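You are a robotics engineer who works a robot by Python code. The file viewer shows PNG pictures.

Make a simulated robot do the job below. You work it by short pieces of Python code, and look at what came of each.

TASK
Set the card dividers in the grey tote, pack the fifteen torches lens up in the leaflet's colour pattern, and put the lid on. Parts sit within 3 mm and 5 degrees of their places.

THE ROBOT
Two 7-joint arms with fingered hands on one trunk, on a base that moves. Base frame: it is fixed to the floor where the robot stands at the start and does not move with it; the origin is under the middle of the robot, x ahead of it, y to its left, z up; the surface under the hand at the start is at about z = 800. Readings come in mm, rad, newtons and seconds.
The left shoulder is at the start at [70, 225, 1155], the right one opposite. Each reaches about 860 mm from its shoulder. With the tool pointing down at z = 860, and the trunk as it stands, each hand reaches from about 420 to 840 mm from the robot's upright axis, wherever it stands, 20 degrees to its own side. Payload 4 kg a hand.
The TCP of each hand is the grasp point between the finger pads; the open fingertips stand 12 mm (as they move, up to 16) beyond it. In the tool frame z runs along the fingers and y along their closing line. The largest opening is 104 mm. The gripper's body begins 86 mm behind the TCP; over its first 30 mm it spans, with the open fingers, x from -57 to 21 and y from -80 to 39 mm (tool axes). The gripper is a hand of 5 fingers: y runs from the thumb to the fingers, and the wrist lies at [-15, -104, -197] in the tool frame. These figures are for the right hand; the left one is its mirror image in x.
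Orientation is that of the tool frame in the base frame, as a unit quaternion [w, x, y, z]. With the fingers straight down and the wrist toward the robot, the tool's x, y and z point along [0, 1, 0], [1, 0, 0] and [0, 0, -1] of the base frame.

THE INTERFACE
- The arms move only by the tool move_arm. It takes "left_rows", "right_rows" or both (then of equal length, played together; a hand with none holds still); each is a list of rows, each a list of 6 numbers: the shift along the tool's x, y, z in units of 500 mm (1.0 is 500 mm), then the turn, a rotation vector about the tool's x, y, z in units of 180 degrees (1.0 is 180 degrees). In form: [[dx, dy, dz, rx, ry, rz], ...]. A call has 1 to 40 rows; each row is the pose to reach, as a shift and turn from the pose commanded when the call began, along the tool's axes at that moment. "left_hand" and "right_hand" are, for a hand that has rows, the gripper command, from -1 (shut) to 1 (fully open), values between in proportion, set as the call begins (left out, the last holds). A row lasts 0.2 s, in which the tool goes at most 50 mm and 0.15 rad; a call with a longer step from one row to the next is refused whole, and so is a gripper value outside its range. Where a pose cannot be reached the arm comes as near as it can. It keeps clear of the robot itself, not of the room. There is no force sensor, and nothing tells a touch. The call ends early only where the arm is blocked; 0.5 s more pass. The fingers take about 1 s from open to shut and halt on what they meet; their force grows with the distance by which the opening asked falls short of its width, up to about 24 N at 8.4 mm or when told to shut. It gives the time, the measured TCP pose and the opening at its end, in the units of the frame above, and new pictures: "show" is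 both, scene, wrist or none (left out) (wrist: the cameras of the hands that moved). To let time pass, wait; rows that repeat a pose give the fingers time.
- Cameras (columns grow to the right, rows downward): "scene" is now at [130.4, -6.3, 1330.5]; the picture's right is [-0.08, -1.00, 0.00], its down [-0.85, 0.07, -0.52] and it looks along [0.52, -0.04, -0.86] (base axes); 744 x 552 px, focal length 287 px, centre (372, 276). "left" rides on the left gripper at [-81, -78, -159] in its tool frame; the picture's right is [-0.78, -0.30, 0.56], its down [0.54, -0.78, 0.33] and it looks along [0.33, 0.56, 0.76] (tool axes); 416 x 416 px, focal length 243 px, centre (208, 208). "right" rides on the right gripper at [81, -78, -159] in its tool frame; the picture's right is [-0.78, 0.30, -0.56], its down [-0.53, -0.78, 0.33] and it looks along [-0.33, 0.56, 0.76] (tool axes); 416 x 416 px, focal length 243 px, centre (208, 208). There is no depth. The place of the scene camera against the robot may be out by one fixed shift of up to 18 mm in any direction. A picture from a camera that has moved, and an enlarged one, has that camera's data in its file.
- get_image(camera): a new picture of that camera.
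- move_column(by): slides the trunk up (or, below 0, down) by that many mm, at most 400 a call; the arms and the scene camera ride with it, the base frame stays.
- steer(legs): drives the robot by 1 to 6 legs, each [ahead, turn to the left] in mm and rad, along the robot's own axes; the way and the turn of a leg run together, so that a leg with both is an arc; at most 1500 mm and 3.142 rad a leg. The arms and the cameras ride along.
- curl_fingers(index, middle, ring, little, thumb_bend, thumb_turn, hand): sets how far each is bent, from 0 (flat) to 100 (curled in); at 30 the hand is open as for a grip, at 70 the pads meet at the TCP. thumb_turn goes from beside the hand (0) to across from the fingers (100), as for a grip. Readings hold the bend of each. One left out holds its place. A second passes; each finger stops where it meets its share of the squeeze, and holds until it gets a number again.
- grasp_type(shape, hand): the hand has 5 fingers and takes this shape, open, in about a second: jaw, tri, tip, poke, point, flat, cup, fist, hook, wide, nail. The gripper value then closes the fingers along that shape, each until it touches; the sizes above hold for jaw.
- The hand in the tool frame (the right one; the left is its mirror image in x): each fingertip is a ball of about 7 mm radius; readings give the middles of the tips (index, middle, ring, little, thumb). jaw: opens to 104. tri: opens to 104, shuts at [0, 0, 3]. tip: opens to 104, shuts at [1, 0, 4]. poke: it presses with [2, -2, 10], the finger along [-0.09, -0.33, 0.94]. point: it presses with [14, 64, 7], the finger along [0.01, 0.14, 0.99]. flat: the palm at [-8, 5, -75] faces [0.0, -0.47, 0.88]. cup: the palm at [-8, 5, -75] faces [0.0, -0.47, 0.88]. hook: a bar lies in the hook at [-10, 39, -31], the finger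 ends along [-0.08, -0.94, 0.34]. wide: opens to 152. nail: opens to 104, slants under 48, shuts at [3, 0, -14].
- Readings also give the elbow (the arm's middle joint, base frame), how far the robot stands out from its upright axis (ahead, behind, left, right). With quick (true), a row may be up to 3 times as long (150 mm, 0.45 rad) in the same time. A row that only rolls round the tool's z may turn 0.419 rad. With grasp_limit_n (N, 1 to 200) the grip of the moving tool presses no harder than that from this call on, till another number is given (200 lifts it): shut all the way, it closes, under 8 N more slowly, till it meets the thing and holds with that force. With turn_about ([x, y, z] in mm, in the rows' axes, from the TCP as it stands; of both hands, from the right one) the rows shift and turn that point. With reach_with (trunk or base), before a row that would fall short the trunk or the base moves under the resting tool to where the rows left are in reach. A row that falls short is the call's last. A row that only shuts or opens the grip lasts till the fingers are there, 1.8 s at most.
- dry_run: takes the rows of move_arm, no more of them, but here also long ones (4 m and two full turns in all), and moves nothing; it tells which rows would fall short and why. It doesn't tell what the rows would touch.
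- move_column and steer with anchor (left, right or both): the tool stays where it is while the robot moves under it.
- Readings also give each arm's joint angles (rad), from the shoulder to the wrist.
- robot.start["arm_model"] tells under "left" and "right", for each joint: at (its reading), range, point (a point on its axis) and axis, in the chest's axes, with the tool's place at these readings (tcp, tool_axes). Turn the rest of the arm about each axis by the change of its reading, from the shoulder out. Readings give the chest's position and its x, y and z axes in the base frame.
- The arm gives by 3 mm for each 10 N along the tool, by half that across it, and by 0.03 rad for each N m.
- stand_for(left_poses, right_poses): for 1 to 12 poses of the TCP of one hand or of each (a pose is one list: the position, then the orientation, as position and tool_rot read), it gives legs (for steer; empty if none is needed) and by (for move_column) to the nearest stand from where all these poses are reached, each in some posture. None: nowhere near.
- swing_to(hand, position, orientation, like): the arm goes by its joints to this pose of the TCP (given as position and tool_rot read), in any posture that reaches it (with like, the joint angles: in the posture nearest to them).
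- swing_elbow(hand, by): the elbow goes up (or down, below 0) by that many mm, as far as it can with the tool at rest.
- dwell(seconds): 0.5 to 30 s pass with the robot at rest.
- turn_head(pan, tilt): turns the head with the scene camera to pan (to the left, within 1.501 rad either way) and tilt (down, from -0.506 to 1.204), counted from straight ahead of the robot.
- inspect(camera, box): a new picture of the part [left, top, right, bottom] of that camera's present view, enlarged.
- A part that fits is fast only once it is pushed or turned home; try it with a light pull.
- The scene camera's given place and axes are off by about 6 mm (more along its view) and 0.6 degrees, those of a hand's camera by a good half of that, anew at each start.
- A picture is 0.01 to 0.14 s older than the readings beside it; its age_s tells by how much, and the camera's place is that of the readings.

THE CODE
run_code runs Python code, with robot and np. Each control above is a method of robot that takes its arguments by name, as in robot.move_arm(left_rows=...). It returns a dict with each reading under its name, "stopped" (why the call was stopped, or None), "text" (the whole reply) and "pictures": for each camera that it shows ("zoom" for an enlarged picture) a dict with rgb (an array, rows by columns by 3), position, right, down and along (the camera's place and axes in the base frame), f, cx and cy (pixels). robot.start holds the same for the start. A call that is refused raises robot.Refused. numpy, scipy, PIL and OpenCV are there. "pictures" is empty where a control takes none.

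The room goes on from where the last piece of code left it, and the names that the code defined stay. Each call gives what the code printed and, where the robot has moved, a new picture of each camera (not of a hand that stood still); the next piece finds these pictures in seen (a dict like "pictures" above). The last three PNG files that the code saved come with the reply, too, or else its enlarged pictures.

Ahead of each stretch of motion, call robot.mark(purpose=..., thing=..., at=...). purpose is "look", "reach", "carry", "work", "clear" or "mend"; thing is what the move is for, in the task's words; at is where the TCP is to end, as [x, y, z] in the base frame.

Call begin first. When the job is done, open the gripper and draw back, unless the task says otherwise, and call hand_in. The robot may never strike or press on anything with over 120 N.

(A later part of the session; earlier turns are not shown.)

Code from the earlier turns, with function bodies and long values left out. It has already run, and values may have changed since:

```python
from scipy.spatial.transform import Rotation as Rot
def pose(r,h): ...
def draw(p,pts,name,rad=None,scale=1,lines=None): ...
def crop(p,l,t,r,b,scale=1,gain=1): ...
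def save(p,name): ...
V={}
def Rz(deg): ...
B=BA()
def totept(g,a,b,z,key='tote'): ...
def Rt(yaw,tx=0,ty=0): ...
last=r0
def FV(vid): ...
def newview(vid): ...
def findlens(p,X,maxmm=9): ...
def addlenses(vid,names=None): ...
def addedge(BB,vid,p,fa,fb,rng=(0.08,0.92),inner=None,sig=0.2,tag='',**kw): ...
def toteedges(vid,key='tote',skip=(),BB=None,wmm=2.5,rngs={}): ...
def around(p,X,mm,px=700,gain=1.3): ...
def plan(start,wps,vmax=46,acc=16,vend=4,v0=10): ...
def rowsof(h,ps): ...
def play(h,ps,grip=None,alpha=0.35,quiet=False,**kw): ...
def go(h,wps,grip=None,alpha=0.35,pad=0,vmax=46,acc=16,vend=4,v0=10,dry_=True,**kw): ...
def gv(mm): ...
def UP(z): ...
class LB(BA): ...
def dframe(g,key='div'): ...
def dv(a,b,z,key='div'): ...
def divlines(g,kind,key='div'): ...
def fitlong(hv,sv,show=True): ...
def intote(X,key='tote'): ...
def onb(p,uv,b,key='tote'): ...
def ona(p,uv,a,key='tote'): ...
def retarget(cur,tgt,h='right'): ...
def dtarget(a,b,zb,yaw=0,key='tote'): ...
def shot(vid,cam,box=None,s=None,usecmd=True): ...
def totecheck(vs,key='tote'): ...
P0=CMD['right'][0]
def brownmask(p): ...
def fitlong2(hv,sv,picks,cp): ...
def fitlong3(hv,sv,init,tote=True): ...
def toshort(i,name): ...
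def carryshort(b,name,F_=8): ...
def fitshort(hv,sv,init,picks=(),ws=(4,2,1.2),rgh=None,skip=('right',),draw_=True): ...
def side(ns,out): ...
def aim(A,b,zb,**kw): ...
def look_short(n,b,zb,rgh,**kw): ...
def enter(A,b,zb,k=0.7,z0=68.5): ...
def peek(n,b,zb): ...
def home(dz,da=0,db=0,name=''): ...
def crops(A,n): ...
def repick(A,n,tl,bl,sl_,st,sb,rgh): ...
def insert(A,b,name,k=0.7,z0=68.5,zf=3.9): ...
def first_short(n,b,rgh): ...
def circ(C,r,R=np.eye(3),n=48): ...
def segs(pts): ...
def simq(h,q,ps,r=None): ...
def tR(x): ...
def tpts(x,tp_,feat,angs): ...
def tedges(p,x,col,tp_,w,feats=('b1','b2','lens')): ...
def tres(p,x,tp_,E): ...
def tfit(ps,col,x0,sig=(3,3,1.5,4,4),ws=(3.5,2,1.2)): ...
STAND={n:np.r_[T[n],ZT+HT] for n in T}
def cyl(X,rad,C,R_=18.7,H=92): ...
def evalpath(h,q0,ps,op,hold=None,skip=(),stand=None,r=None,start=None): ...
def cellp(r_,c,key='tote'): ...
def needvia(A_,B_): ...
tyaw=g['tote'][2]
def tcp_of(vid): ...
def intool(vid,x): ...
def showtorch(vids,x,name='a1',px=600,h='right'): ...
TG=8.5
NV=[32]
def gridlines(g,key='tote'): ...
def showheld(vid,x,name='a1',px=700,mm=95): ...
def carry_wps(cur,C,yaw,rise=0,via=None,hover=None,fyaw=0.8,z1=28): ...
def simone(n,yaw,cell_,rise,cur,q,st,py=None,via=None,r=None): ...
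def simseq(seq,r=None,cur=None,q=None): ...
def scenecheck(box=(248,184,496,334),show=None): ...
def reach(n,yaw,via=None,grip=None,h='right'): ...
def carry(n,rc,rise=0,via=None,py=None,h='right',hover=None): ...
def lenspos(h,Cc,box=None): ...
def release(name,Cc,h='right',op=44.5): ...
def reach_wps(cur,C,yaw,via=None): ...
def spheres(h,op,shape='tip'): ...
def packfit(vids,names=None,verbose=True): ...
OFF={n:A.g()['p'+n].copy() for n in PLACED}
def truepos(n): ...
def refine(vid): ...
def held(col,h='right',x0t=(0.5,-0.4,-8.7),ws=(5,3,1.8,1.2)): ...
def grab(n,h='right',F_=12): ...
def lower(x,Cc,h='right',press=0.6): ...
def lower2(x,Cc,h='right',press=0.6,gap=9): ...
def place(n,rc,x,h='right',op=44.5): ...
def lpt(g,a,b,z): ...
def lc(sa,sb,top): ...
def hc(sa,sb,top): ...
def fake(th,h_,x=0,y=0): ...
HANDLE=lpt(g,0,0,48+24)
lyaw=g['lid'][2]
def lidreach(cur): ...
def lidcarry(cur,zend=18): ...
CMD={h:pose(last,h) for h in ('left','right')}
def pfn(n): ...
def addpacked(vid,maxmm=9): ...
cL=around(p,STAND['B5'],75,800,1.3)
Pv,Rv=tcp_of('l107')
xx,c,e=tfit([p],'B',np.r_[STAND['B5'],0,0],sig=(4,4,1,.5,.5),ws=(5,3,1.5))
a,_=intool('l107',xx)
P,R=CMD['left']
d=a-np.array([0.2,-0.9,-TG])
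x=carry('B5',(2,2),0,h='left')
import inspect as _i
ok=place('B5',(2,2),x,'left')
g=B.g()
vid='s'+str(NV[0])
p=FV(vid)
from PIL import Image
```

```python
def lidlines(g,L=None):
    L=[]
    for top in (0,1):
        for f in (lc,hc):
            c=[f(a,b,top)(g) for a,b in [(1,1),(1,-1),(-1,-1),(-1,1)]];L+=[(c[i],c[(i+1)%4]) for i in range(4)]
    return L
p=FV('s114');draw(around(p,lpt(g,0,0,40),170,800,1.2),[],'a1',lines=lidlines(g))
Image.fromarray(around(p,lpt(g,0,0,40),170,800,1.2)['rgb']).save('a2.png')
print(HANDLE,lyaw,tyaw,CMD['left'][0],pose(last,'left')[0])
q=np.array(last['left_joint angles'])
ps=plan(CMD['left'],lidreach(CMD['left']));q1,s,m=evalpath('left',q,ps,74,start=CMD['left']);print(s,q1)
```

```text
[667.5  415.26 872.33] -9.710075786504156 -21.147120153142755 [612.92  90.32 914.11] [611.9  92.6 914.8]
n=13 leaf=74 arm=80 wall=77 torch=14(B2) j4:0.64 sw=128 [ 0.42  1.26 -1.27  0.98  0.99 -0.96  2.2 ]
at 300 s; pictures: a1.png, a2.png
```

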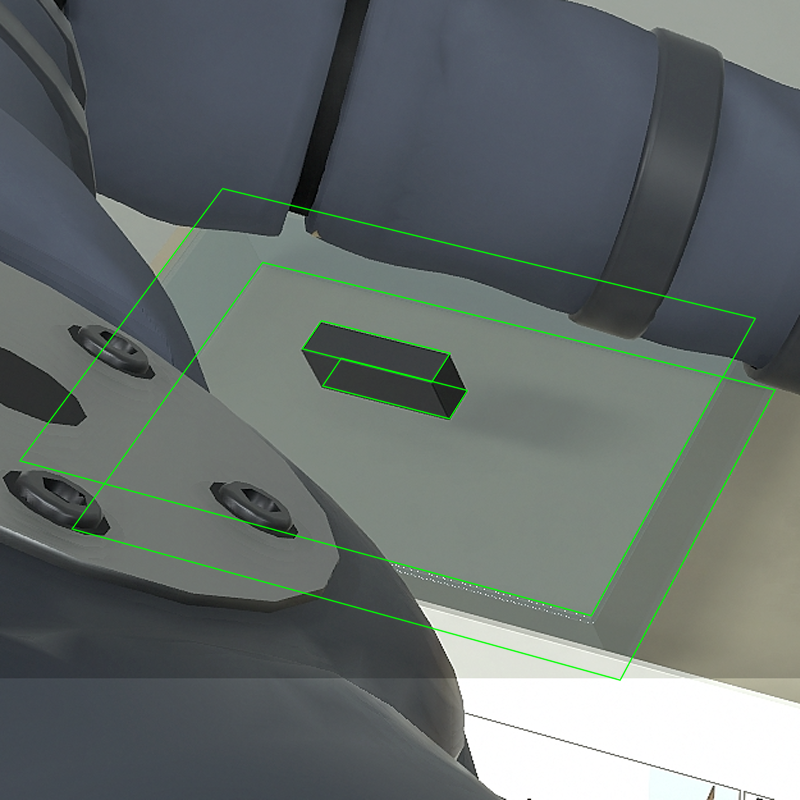

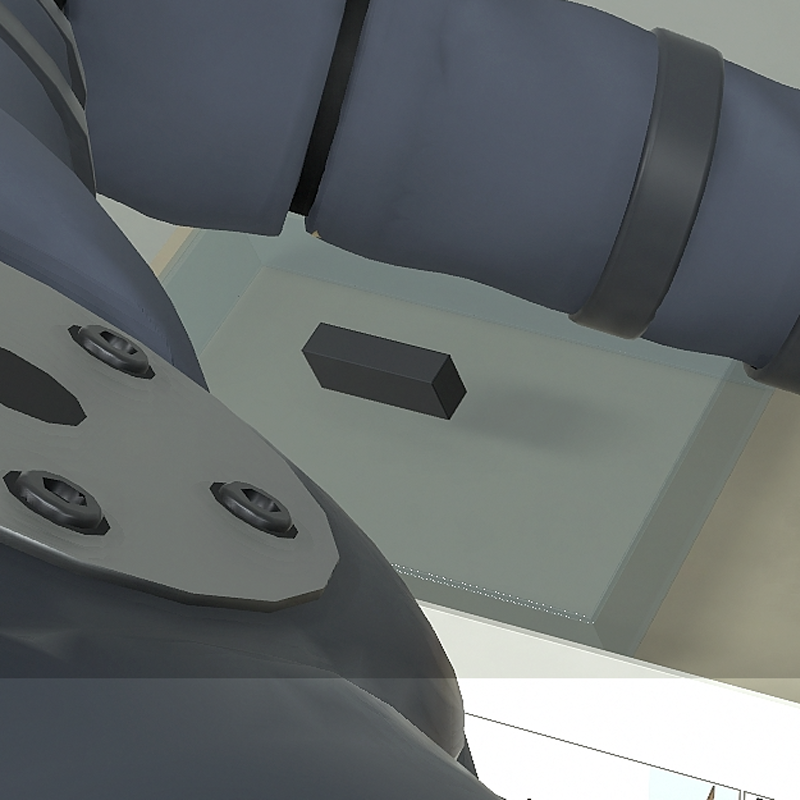

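```python
W=lidreach(CMD['left']);robot.mark(purpose='reach',thing='lid',at=[float(v) for v in W[-1][0]])
r=go('left',[W[0],W[1],(W[2][0]+UP(2),W[2][1])],grip=gv(76))
print([r['left_fingertips'][i] for i in range(5)])
vid='l'+str(NV[0]);NV[0]+=1;shot(vid,'left',[0,0,416,416]);p=FV(vid);print(vid,p['rgb'].shape)
c=crop(p,0,0,p['rgb'].shape[1],p['rgb'].shape[0],1000/p['rgb'].shape[0],1.3)
draw(c,[],'a1',lines=lidlines(g));Image.fromarray(c['rgb']).save('a2.png')
```

```text
t=302.4 n=11 stop=None P=[668.6 415.6 888. ] err=[1.1  0.34 0.67] rot=[-0.24 -0.09  0.07] open=77.6 j=[ 0.4  1.3 -1.3  1.1  1.  -1.   2.2] cz=1398 sw=127 fore=152 cam=287
[[-0.5, 45.2, 4.1], [9.4, -4.2, -47.5], [25.5, -7.2, -54.9], [36.4, -9.2, -61.5], [0.1, -46.2, 2.9]]
l115 (1664, 1664, 3)
at 302 s; pictures: scene, left, a1.png, a2.png
```

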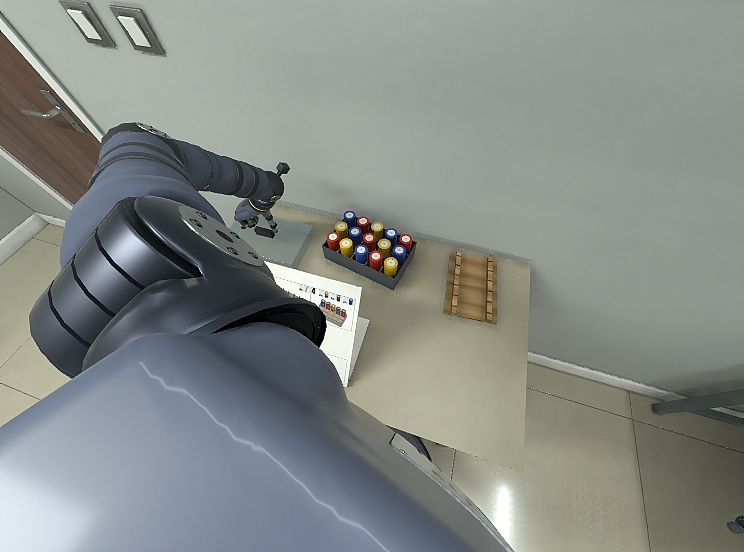

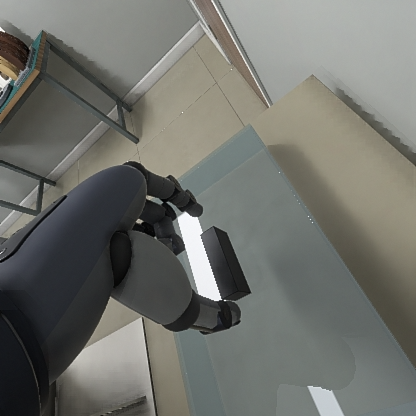

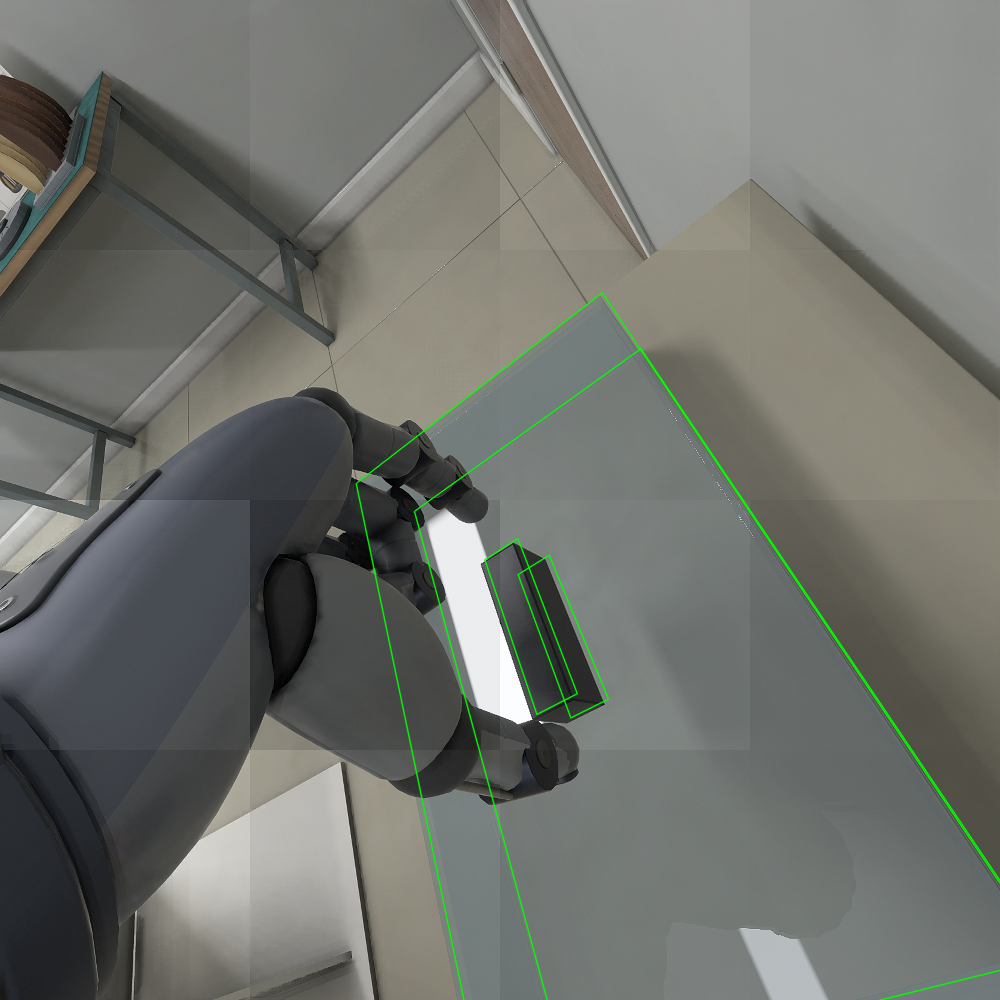

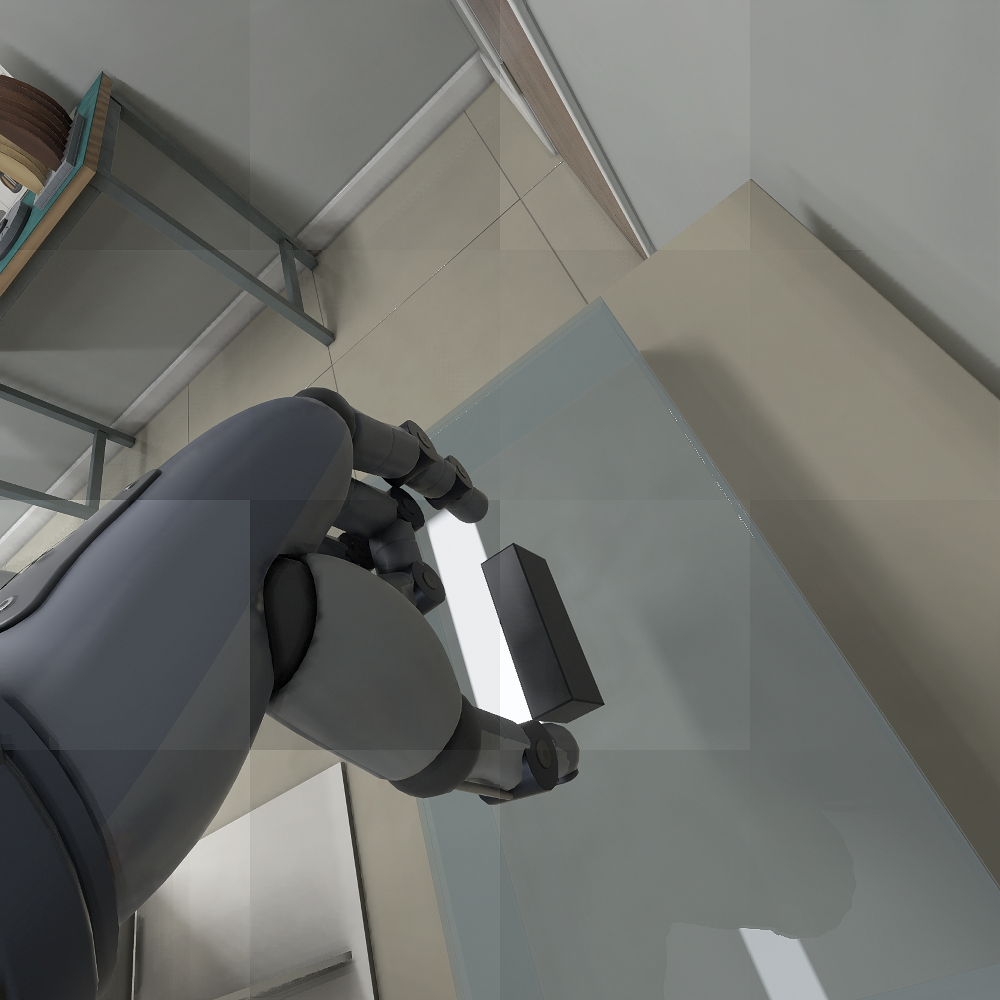

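```python
try: print(LB.__mro__)
except Exception as e: print(e)
vid='s'+str(NV[0]);NV[0]+=1;shot(vid,'scene',[200,180,448,304]);print(vid)
def enh(im,lo=1,hi=99):
    a=im.astype(float);l,h=np.percentile(a,lo),np.percentile(a,hi);return np.clip((a-l)/(h-l)*255,0,255).astype(np.uint8)
p=FV('l115')
cA=around(p,lpt(g,0,0,62),45,900,1.6);Image.fromarray(cA['rgb']).save('a1.png')
cB=around(p,lpt(g,70,120,30),45,900,1.0);Image.fromarray(enh(cB['rgb'])).save('a2.png')
cC=around(FV(vid),lpt(g,0,-60,30),110,1000,1.0);Image.fromarray(enh(cC['rgb'],5,90)).save('a3.png')
```

```text
(<class 'LB'>, <class 'BA'>, <class 'object'>)
s116
at 302 s; pictures: a1.png, a2.png, a3.png
```

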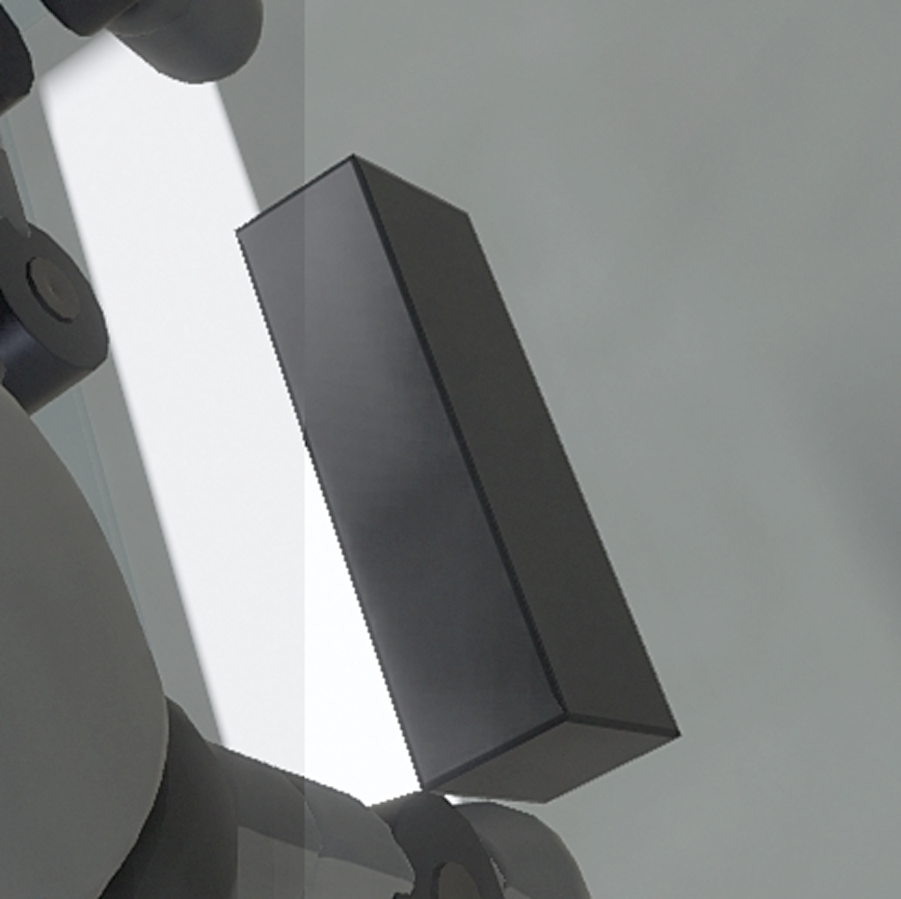

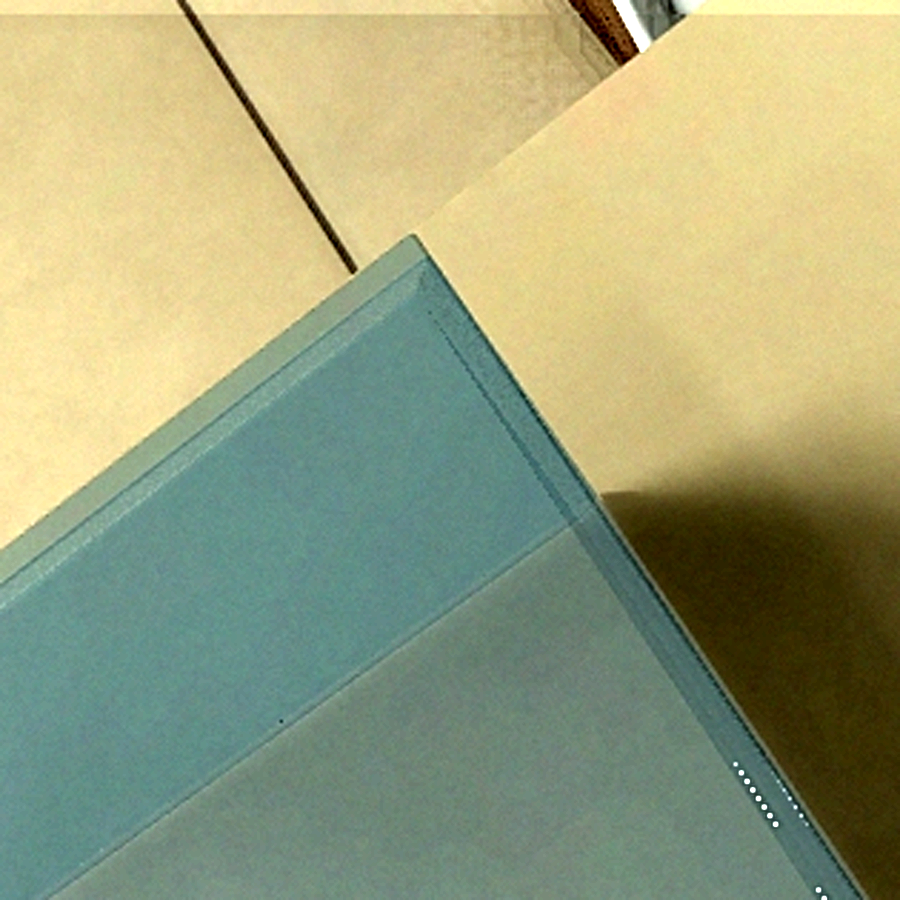

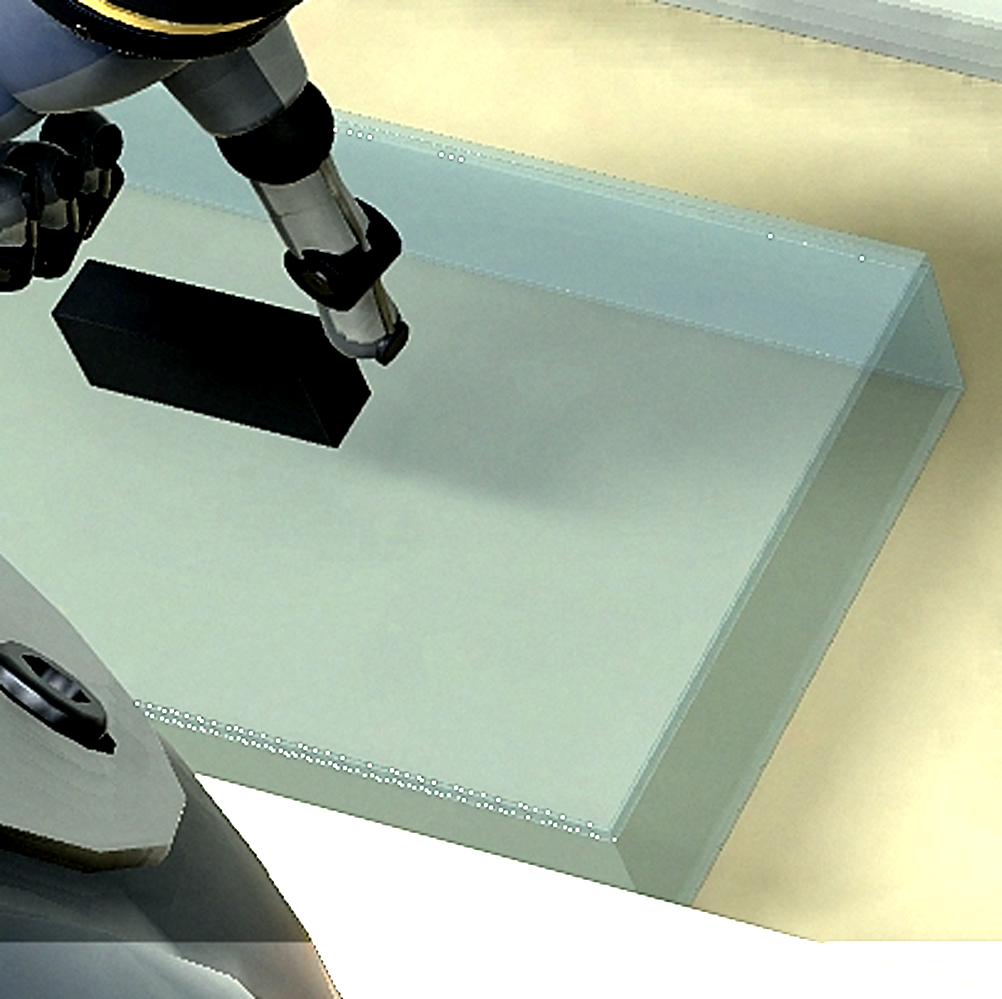

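```python
A=LB(['l115','s116']);g=B.g()
A.P['v_l115'][2]=np.array([.9]*3+[2.]*3)
A.add('lid',g['lid'],10);A.add('ldim',g['ldim'],1.5);A.add('hdim',[16,60,24],0.1)
for uv,k in [((353,154),(1,1,1)),((235,233),(-1,1,1)),((566,716),(1,-1,1)),((423,791),(-1,-1,1)),((468,213),(1,1,0)),((681,735),(1,-1,0)),((546,803),(-1,-1,0))]: A.ob('l115',cA,uv,hc(*k),0.25,str(k))
A.ob('l115',cB,(413,233),lc(1,1,1),0.25,'c++');A.ob('l115',cB,(602,493),lc(1,1,0),0.6,'c++0')
for uv,f,s_ in [((926,252),lc(1,-1,1),.25),((965,389),lc(1,-1,0),.25),((88,259),hc(1,1,1),.25),((51,313),hc(-1,1,1),.25),((91,385),hc(-1,1,0),.25),((337,448),hc(-1,-1,0),.25),((372,393),hc(1,-1,0),.25)]: A.ob('s116',cC,uv,f,s_,str(uv))
toteedges('s116',BB=A,wmm=2.5)
p=A.fix(V['s116'],'scene','s116')
for n in OFF:
    X=truepos(n);o=findlens(p,X,3)
    if o: A.ob('s116',p,o,(lambda X:lambda g:X)(X),0.2,n)
A.solve();n0=len(A.obs)
CH=[1,0,-1]
for it in range(2):
    A.obs=A.obs[:n0]
    p=A.fix(V['l115'],'left','l115');ga=A.g();C=lpt(ga,0,0,48)
    print(addedge(A,'l115',p,lc(1,1,1),lc(1,-1,1),rng=(0.03,0.75),inner=C,tag='far',wmm=2.5,ch=CH),
     addedge(A,'l115',p,lc(1,1,1),lc(-1,1,1),rng=(0.05,0.55),inner=C,tag='left',wmm=2.0,ch=CH),
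     addedge(A,'l115',p,lc(-1,1,1),lc(-1,-1,1),rng=(0.72,0.9),inner=C,tag='near',wmm=3,ch=CH))
    p=A.fix(V['s116'],'scene','s116')
    print(addedge(A,'s116',p,lc(1,1,1),lc(1,-1,1),rng=(0.5,0.97),inner=C,tag='far',wmm=2.5,ch=CH),
     addedge(A,'s116',p,lc(1,-1,0),lc(-1,-1,0),rng=(0.05,0.8),inner=C,tag='right',wmm=2.5,ch=CH))
    A.solve()
ga=A.g()
for k in ['lid','ldim','hdim','v_l115','v_s116']: print(k,ga[k],A.sd[k])
p=A.fix(V['l115'],'left','l115');ps_=A.fix(V['s116'],'scene','s116')
draw(crop(p,0,0,1664,1664,1000/1664,1.3),[],'a1',lines=lidlines(ga))
draw(around(ps_,lpt(ga,0,-60,30),110,1000,1.0),[],'a2',lines=lidlines(ga))
```

```text
s116 far:- near:0.6,0.6(40) left:0.1,-0.1(17) right:-0.1,-0.1(40)
rms 0.27887765051970037
far:-0.3,-0.2(39) left:0.1,0.2(40) near:-0.0,-0.0(27)
far:0.3,0.3(40) right:0.2,0.2(40)
rms 0.3015370041798226
far:-0.1,-0.1(38) left:-0.0,0.1(40) near:-0.0,-0.0(27)
far:0.2,0.2(40) right:0.2,0.1(40)
rms 0.2994372052041895
lid [666.15 414.84  -9.55] [0.58 0.44 0.11]
ldim [162.5  259.8   48.22] [0.41 0.68 0.53]
hdim [15.96 59.97 24.  ] [0.09 0.09 0.09]
v_l115 [ 0.63 -0.81  0.    0.09  0.36  0.38] [0.58 0.55 0.51 1.58 1.67 1.67]
v_s116 [ 0.02 -0.05  0.02  0.45  0.4  -0.86] [0.56 0.56 0.54 0.65 0.66 1.17]
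at 302 s; pictures: a1.png, a2.png
```

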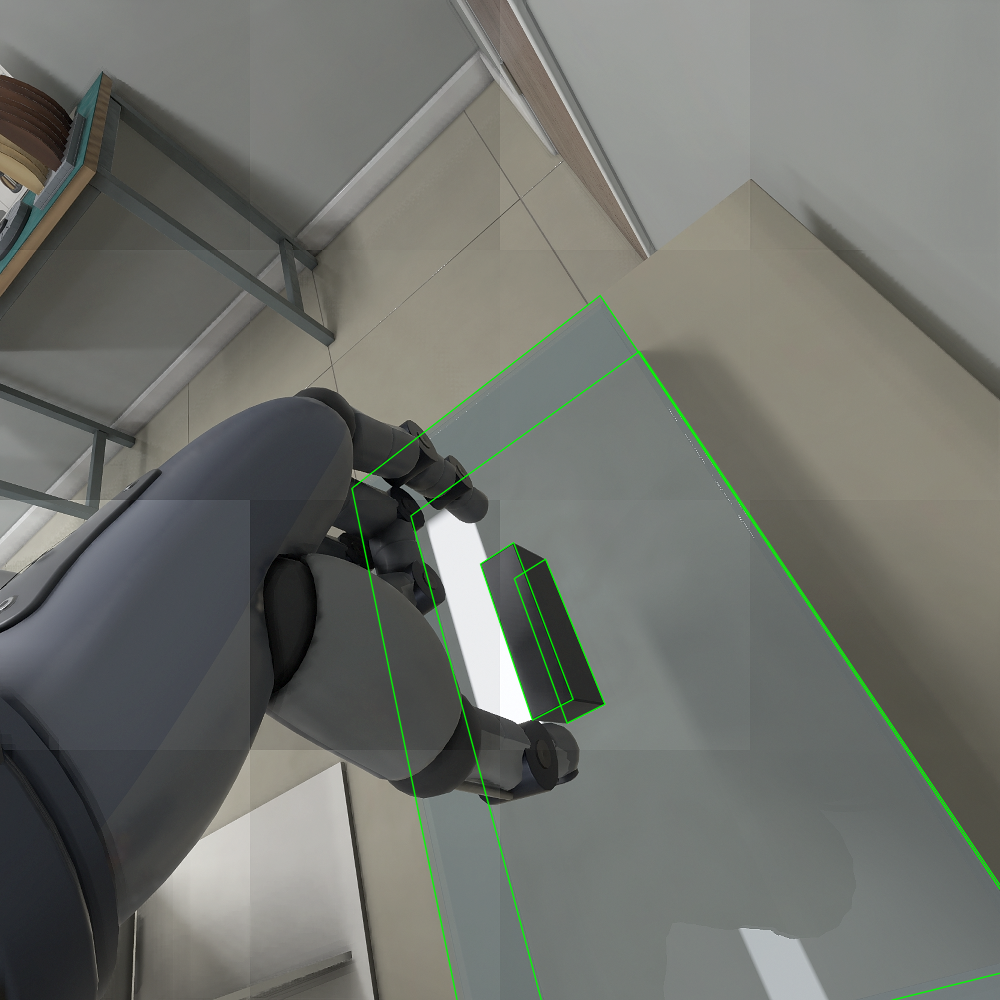

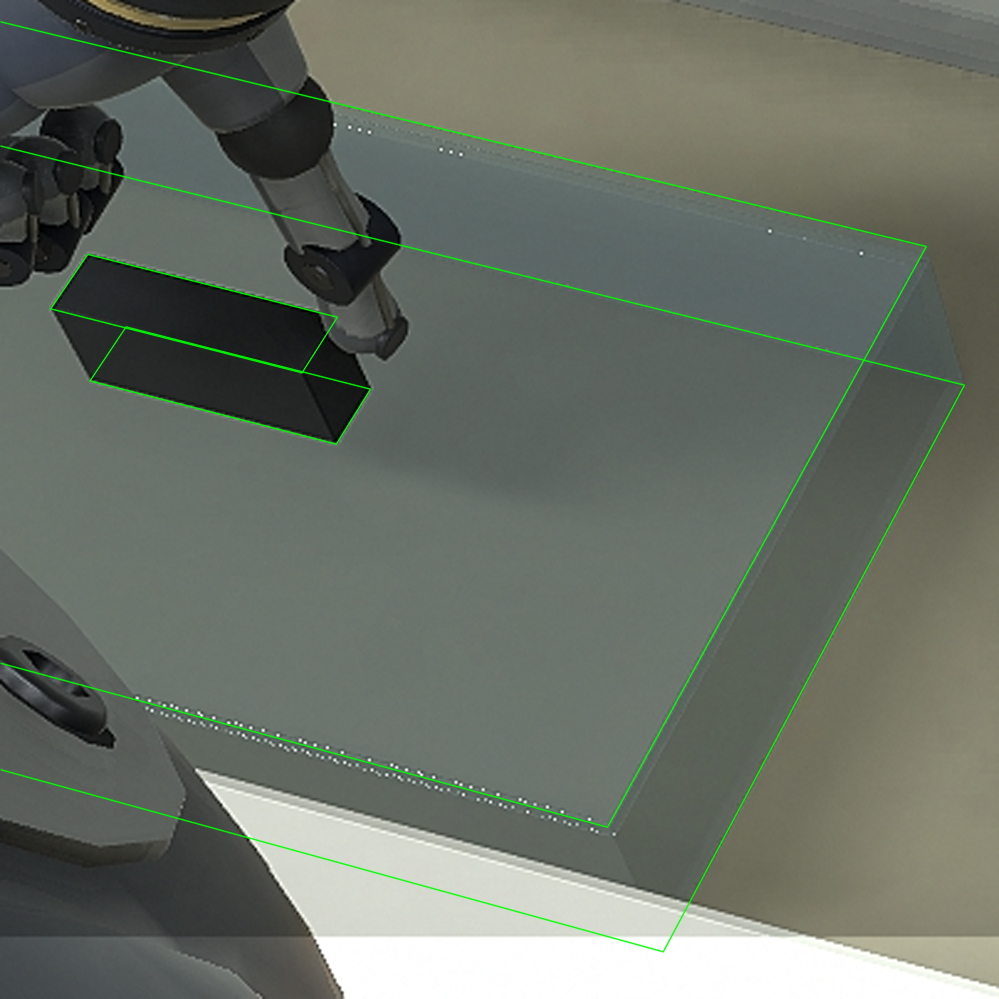

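```python
LD=ga['ldim'].copy();HD=np.array([16,60,24.])
def camR(p): return np.array([p['right'],p['down'],p['along']]).T
p0=FV('l115');Pt,Rtl=tcp_of('l115')
T=camR(p0)@camR(p).T
Hb=p0['position']+T@(lpt(ga,0,0,LD[2]+24)-p['position']);Rl=T@Rz(ga['lid'][2])
print('handle top',Hb,'tcp',Pt,'in tool',Rtl.T@(Hb-Pt),'lid yaw',np.degrees(np.arctan2(Rl[1,0],Rl[0,0])))
G=Hb-UP(9.5);Rg=Rt(ga['lid'][2]+90)
tg=retarget((Pt,Rtl),(G,Rg),'left');print(tg[0],CMD['left'][0])
```

```text
handle top [665.12 414.57 872.63] tcp [667.88 415.66 887.23] in tool [ 2.57 -1.51 14.6 ] lid yaw -9.523001504674175
[665.12 414.29 863.46] [667.88 415.38 887.56]
at 302 s; pictures: none, as the robot has not moved
```

```python
robot.mark(purpose='reach',thing='lid',at=[float(v) for v in G])
r=go('left',[(tg[0]+UP(14),tg[1],4),(tg[0],tg[1],0,12)])
print(r['left_fingertips'][0],r['left_fingertips'][4])
vid='l'+str(NV[0]);NV[0]+=1;shot(vid,'left',[104,208,312,416]);p=FV(vid)
def lidl(Hb,Rl):
    gg=dict(ga);L=[]
    for dims,z0,z1 in ((LD,-24-LD[2],-24),(HD,-24,0)):
        for z in (z0,z1):
            c=[Hb+Rl@np.array([a*dims[0]/2,b*dims[1]/2,z]) for a,b in [(1,1),(1,-1),(-1,-1),(-1,1)]];L+=[(c[i],c[(i+1)%4]) for i in range(4)]
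    return L
draw(around(p,Hb-UP(10),60,800,1.5),[],'a1',lines=lidl(Hb,Rl))
```

```text
t=303.2 n=2 stop=None P=[665.4 414.7 862.8] err=[ 0.28  0.41 -0.66] rot=[ 0.26 -0.21 -0.2 ] open=77.6 j=[ 0.4  1.3 -1.3  1.   1.  -1.   2.2] cz=1397 sw=128 fore=135 cam=286
[-0.5, 45.2, 4.1] [0.1, -46.2, 2.9]
at 303 s; pictures: scene, left, a1.png
```

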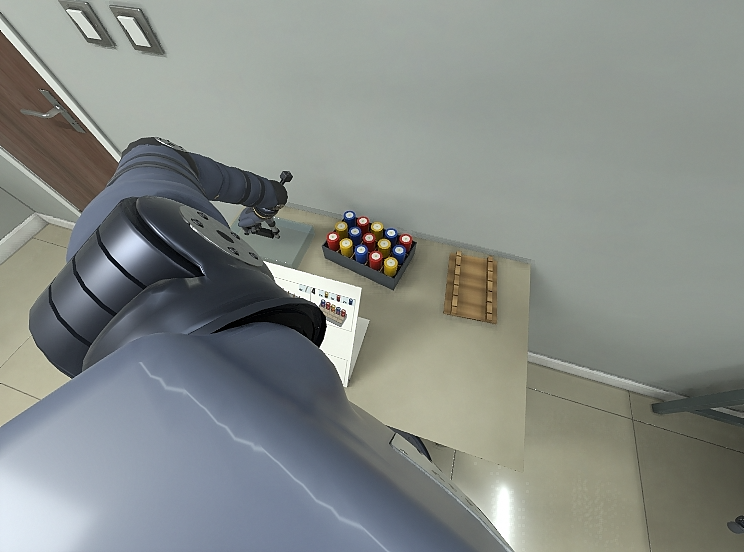

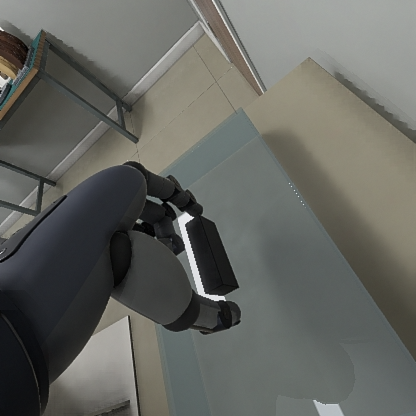

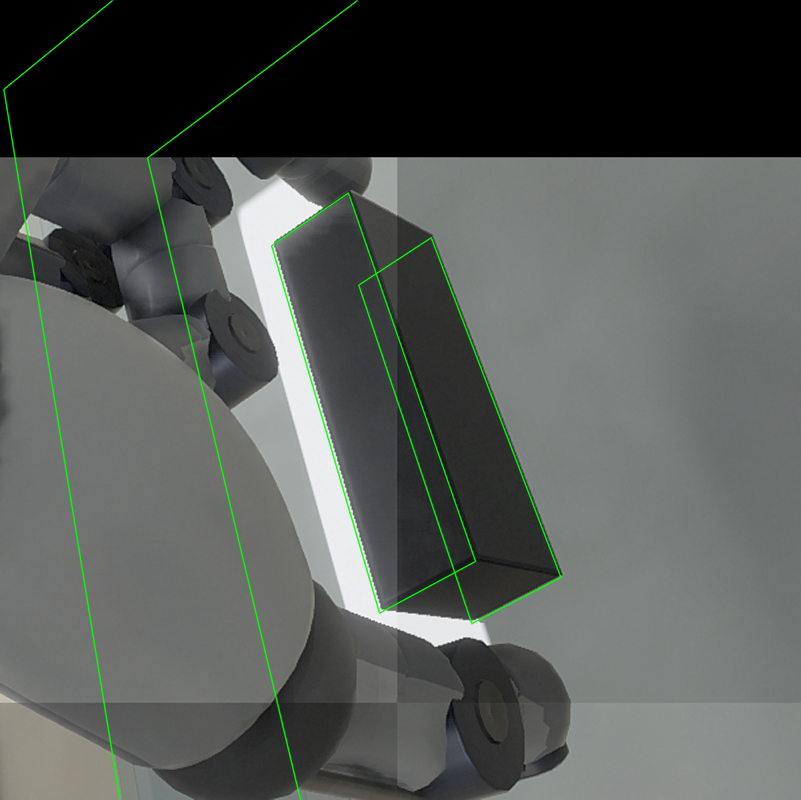

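```python
r=play('left',[CMD['left']],grip=-1,grasp_limit_n=16);print(r['left_fingertips'][0],r['left_fingertips'][4])
assert 54<r['left_opening']<63,r['left_opening']
GP=totept(g,0,0,50.5+72-9.5);robot.mark(purpose='carry',thing='lid',at=[float(v) for v in GP])
P,R=CMD['left']
r=go('left',[(P+UP(8),R,0,8),(np.r_[P[:2],955],R,0,34)],v0=4)
print(r['left_fingertips'][0],r['left_fingertips'][4])
vl='l'+str(NV[0]);NV[0]+=1;shot(vl,'left',[0,0,416,416]);p=FV(vl);Pt,Rtl=tcp_of(vl)
vs='s'+str(NV[0]);NV[0]+=1;shot(vs,'scene',[200,150,448,304]);print(vl,vs)
P0,R0_=tcp_of('l117');INH=(R0_.T@(Hb-P0),R0_.T@Rl);print(INH[0])
Hn,Rn=Pt+Rtl@INH[0],Rtl@INH[1]
draw(crop(p,0,0,1664,1664,1000/1664,1.3),[],'a1',lines=lidl(Hn,Rn))
draw(around(FV(vs),Hn-UP(40),160,1000,1.2),[],'a2',lines=lidl(Hn,Rn))
```

```text
t=304.9 n=1 stop=None P=[665.3 414.8 862.9] err=[ 0.08  0.37 -0.33] rot=[ 0.17 -0.13 -0.13] open=53.6 j=[ 0.4  1.3 -1.3  1.   1.  -1.   2.2] cz=1397 sw=128 fore=135 cam=286
[0.0, 33.3, 4.2] [-0.1, -35.7, 2.6]
Traceback (most recent call last):
  File "code104", line 2, in <module>
    assert 54<r['left_opening']<63,r['left_opening']
           ^^^^^^^^^^^^^^^^^^^^^^^
AssertionError: 53.6
at 305 s; pictures: scene, left
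```

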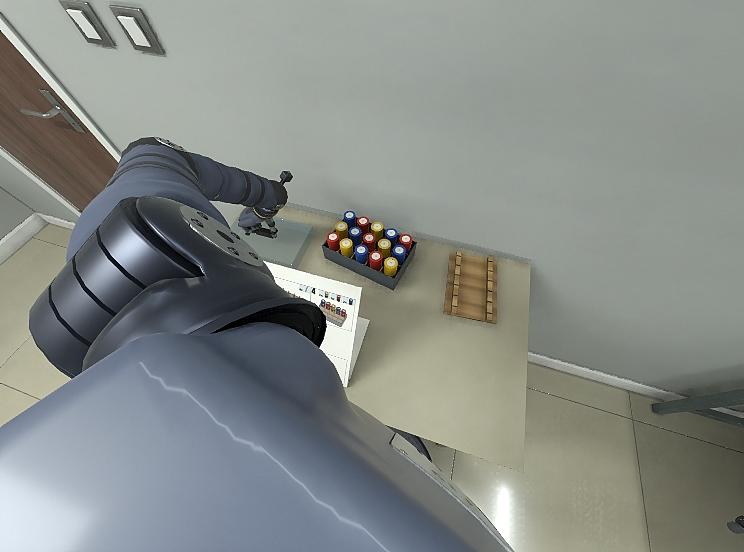

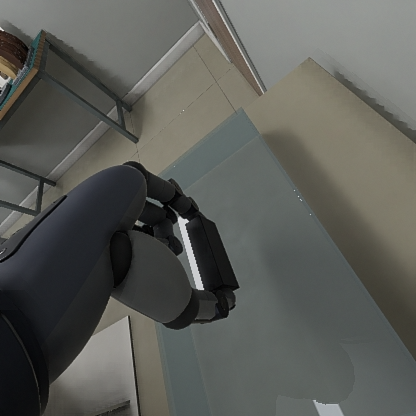

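```python
GP=totept(g,0,0,50.5+72-9.5);robot.mark(purpose='carry',thing='lid',at=[float(v) for v in GP])
P,R=CMD['left']
r=go('left',[(P+UP(8),R,0,8),(np.r_[P[:2],955],R,0,34)],v0=4)
print(r['left_fingertips'][0],r['left_fingertips'][4])
vl='l'+str(NV[0]);NV[0]+=1;shot(vl,'left',[0,0,416,416]);p=FV(vl);Pt,Rtl=tcp_of(vl)
vs='s'+str(NV[0]);NV[0]+=1;shot(vs,'scene',[200,150,448,304]);print(vl,vs)
P0,R0_=tcp_of('l117');INH=(R0_.T@(Hb-P0),R0_.T@Rl);print(INH[0])
Hn,Rn=Pt+Rtl@INH[0],Rtl@INH[1]
draw(crop(p,0,0,1664,1664,1000/1664,1.3),[],'a1',lines=lidl(Hn,Rn))
draw(around(FV(vs),Hn-UP(40),160,1000,1.2),[],'a2',lines=lidl(Hn,Rn))
```

```text
t=306.3 n=5 stop=None P=[666.4 414.3 957.4] err=[ 1.15 -0.26  2.4 ] rot=[ 0.11 -0.09 -0.08] open=53.2 j=[ 0.4  1.5 -1.2  1.3  1.  -1.1  2.2] cz=1397 sw=127 fore=194 cam=289
[0.0, 33.3, 4.2] [-0.1, -35.7, 2.6]
l118 s119
[  0.79  -0.07 -10.13]
at 306 s; pictures: scene, left, a1.png, a2.png
```

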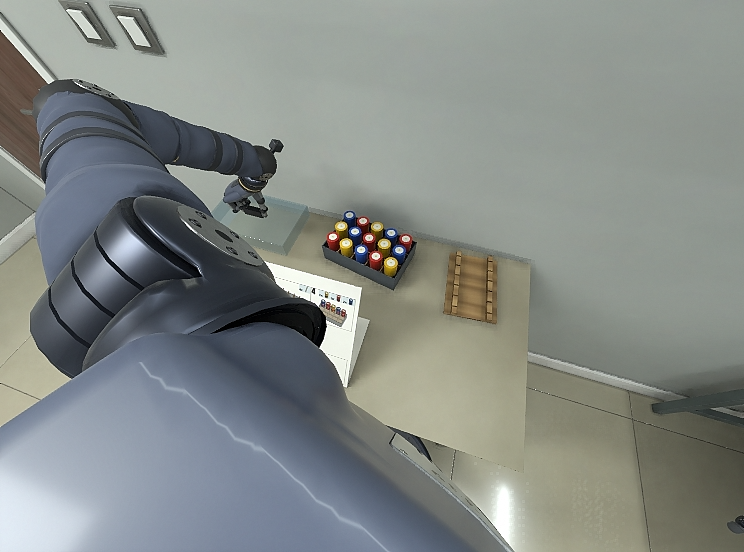

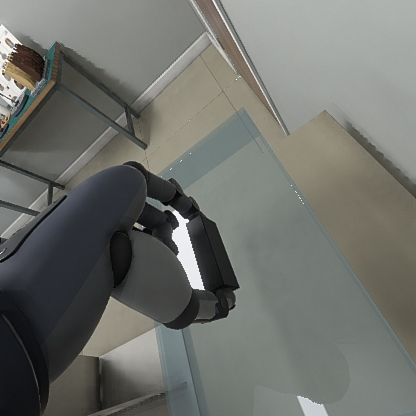

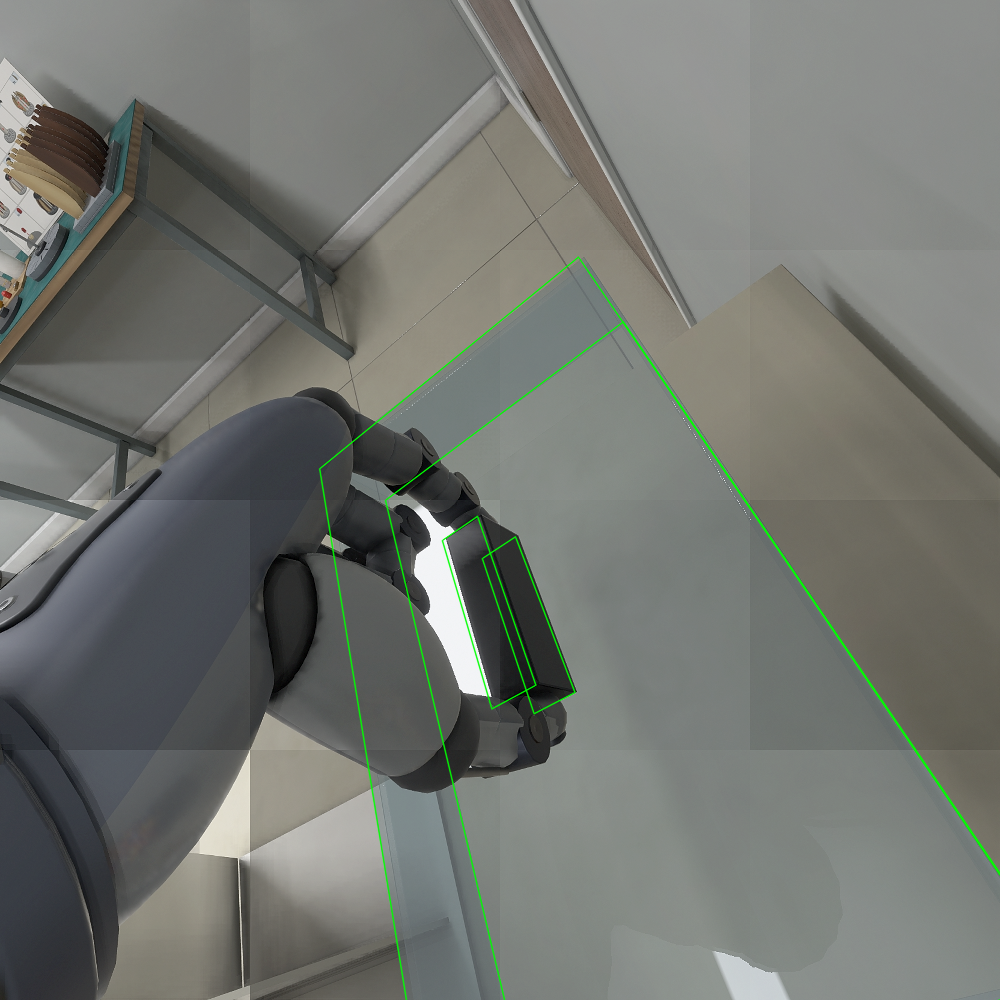

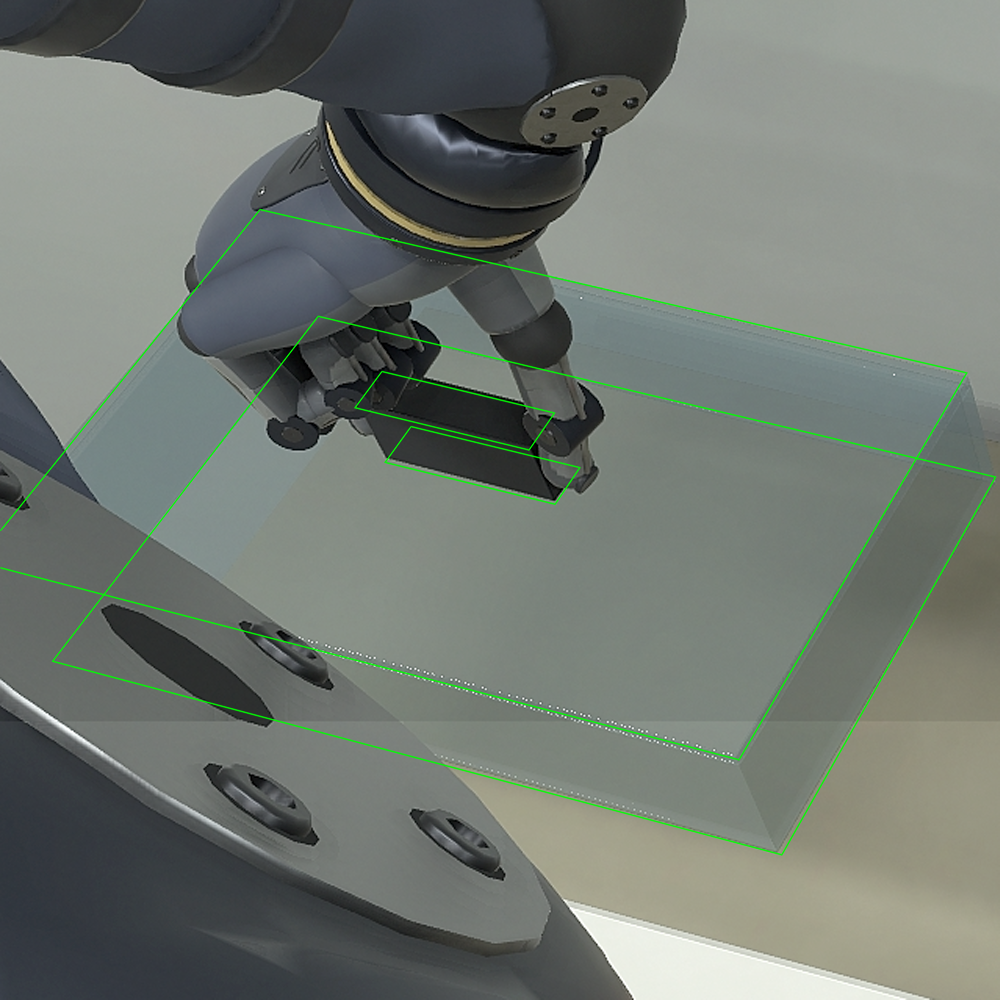

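```python
def tcp_for(Hw,Rw,inh):
    R=Rw@inh[1].T;return Hw-R@inh[0],R
def lidtarget(zbot,inh): return tcp_for(totept(g,0,0,zbot+LD[2]+24),Rz(g['tote'][2]),inh)
Pe,Re=lidtarget(66+7,INH);print(Pe,np.degrees(Rot.from_matrix(Re@Rt(tyaw+90).T).as_rotvec()))
P,R=CMD['left']
Wc=[(np.r_[P[:2],988],R,25),(np.r_[Pe[:2],988],Re,12),(Pe+UP(30),Re,0,26),(Pe,Re,0,16)]
ps=plan(CMD['left'],Wc,vmax=40,acc=10,v0=8)
q=np.array(last['left_joint angles']);q1,s,m=evalpath('left',q,ps+[(Pe-UP(23),Re)],56,start=CMD['left']);print(s,q1)
for Pp,Rp in ps:
    Hn,Rn=Pp+Rp@INH[0],Rp@INH[1];cs=np.array([Hn+Rn@np.array([a*LD[0]/2,b*LD[1]/2,-72]) for a in(-1,1) for b in (-1,1)])
    print(np.round(Pp,0),'bottom',round(cs[:,2].min()-800.3,1),'ctr in tote',np.round(intote(Hn)[:2],1),'wall',round((785+0.1725*cs[:,1]-cs[:,0]).min()))
print(robot.dry_run(left_rows=rowsof('left',ps+[(Pe-UP(23),Re)]))['text'][:400])
```

```text
[660.41  74.3  935.4 ] [ 0.23 -0.12 -0.17]
n=15 leaf=148 arm=113 wall=45 torch=4(Y5) j6:0.21 sw=85 [ 0.72  0.88 -1.16  1.34  0.65 -1.65  2.38]
[666. 414. 969.] bottom 106.5 ctr in tote [-117.5  318.7] wall 108
[665. 401. 986.] bottom 123.9 ctr in tote [-113.1  306.6] wall 107
[665. 369. 988.] bottom 125.8 ctr in tote [-101.8  276.1] wall 99
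[664. 329. 988.] bottom 125.8 ctr in tote [-88.1 239. ] wall 90
[664. 289. 988.] bottom 125.8 ctr in tote [-74.4 201.7] wall 81
[663. 250. 988.] bottom 125.8 ctr in tote [-60.6 164.3] wall 71
[662. 210. 988.] bottom 125.8 ctr in tote [-46.8 127. ] wall 62
[662. 170. 988.] bottom 125.8 ctr in tote [-33.1  89.6] wall 53
[661. 130. 988.] bottom 125.8 ctr in tote [-19.3  52.3] wall 44
[661.  96. 988.] bottom 125.8 ctr in tote [-7.4 20. ] wall 36
[660.  74. 979.] bottom 116.4 ctr in tote [-0.1  0.1] wall 32
[660.  74. 960.] bottom 97.9 ctr in tote [0. 0.] wall 31
[660.  74. 944.] bottom 82.2 ctr in tote [0. 0.] wall 31
[660.  74. 935.] bottom 73.2 ctr in tote [0. 0.] wall 31
every row is in reach
left fingertips at the last pose, as now bent (base frame): [[672.0, 105.0, 909.0], [651.0, 76.0, 972.0], [635.0, 80.0, 978.0], [624.0, 83.0, 983.0], [647.0, 41.0, 910.0]]
at 306 s; pictures: scene
```

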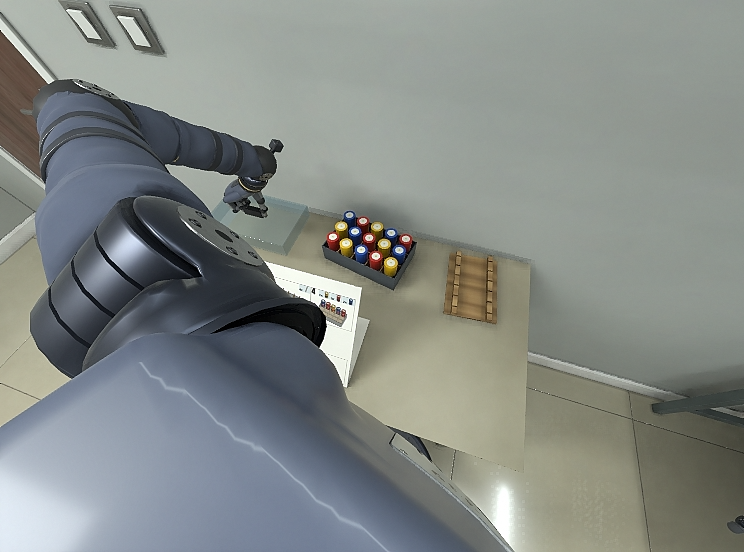

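```python
r=play('left',ps)
print(r['left_fingertips'][0],r['left_fingertips'][4])
vl='l'+str(NV[0]);NV[0]+=1;shot(vl,'left',[0,0,416,416]);p=FV(vl);Pt,Rtl=tcp_of(vl)
vs='s'+str(NV[0]);NV[0]+=1;shot(vs,'scene',[270,170,456,325]);print(vl,vs)
Hn,Rn=Pt+Rtl@INH[0],Rtl@INH[1];print(intote(Hn))
cL=crop(p,0,0,1664,1664,1000/1664,1.3);Image.fromarray(cL['rgb']).save('a1.png')
cS=around(FV(vs),Hn-UP(55),175,1100,1.3);Image.fromarray(cS['rgb']).save('a2.png')
draw(cS,[],'a3',lines=lidl(Hn,Rn))
```

```text
t=309.6 n=14 stop=None P=[660.5  74.8 935.1] err=[ 0.09  0.5  -0.3 ] rot=[-0.1   0.21  0.23] open=52.7 j=[ 0.8  0.9 -1.2  1.4  0.7 -1.7  2.4] cz=1397 sw=85 fore=174 cam=322
[-1.0, 33.0, 4.0] [-0.5, -36.1, 3.0]
l120 s121
[ -0.37   0.33 144.9 ]
at 310 s; pictures: scene, left, a1.png, a2.png, a3.png
```

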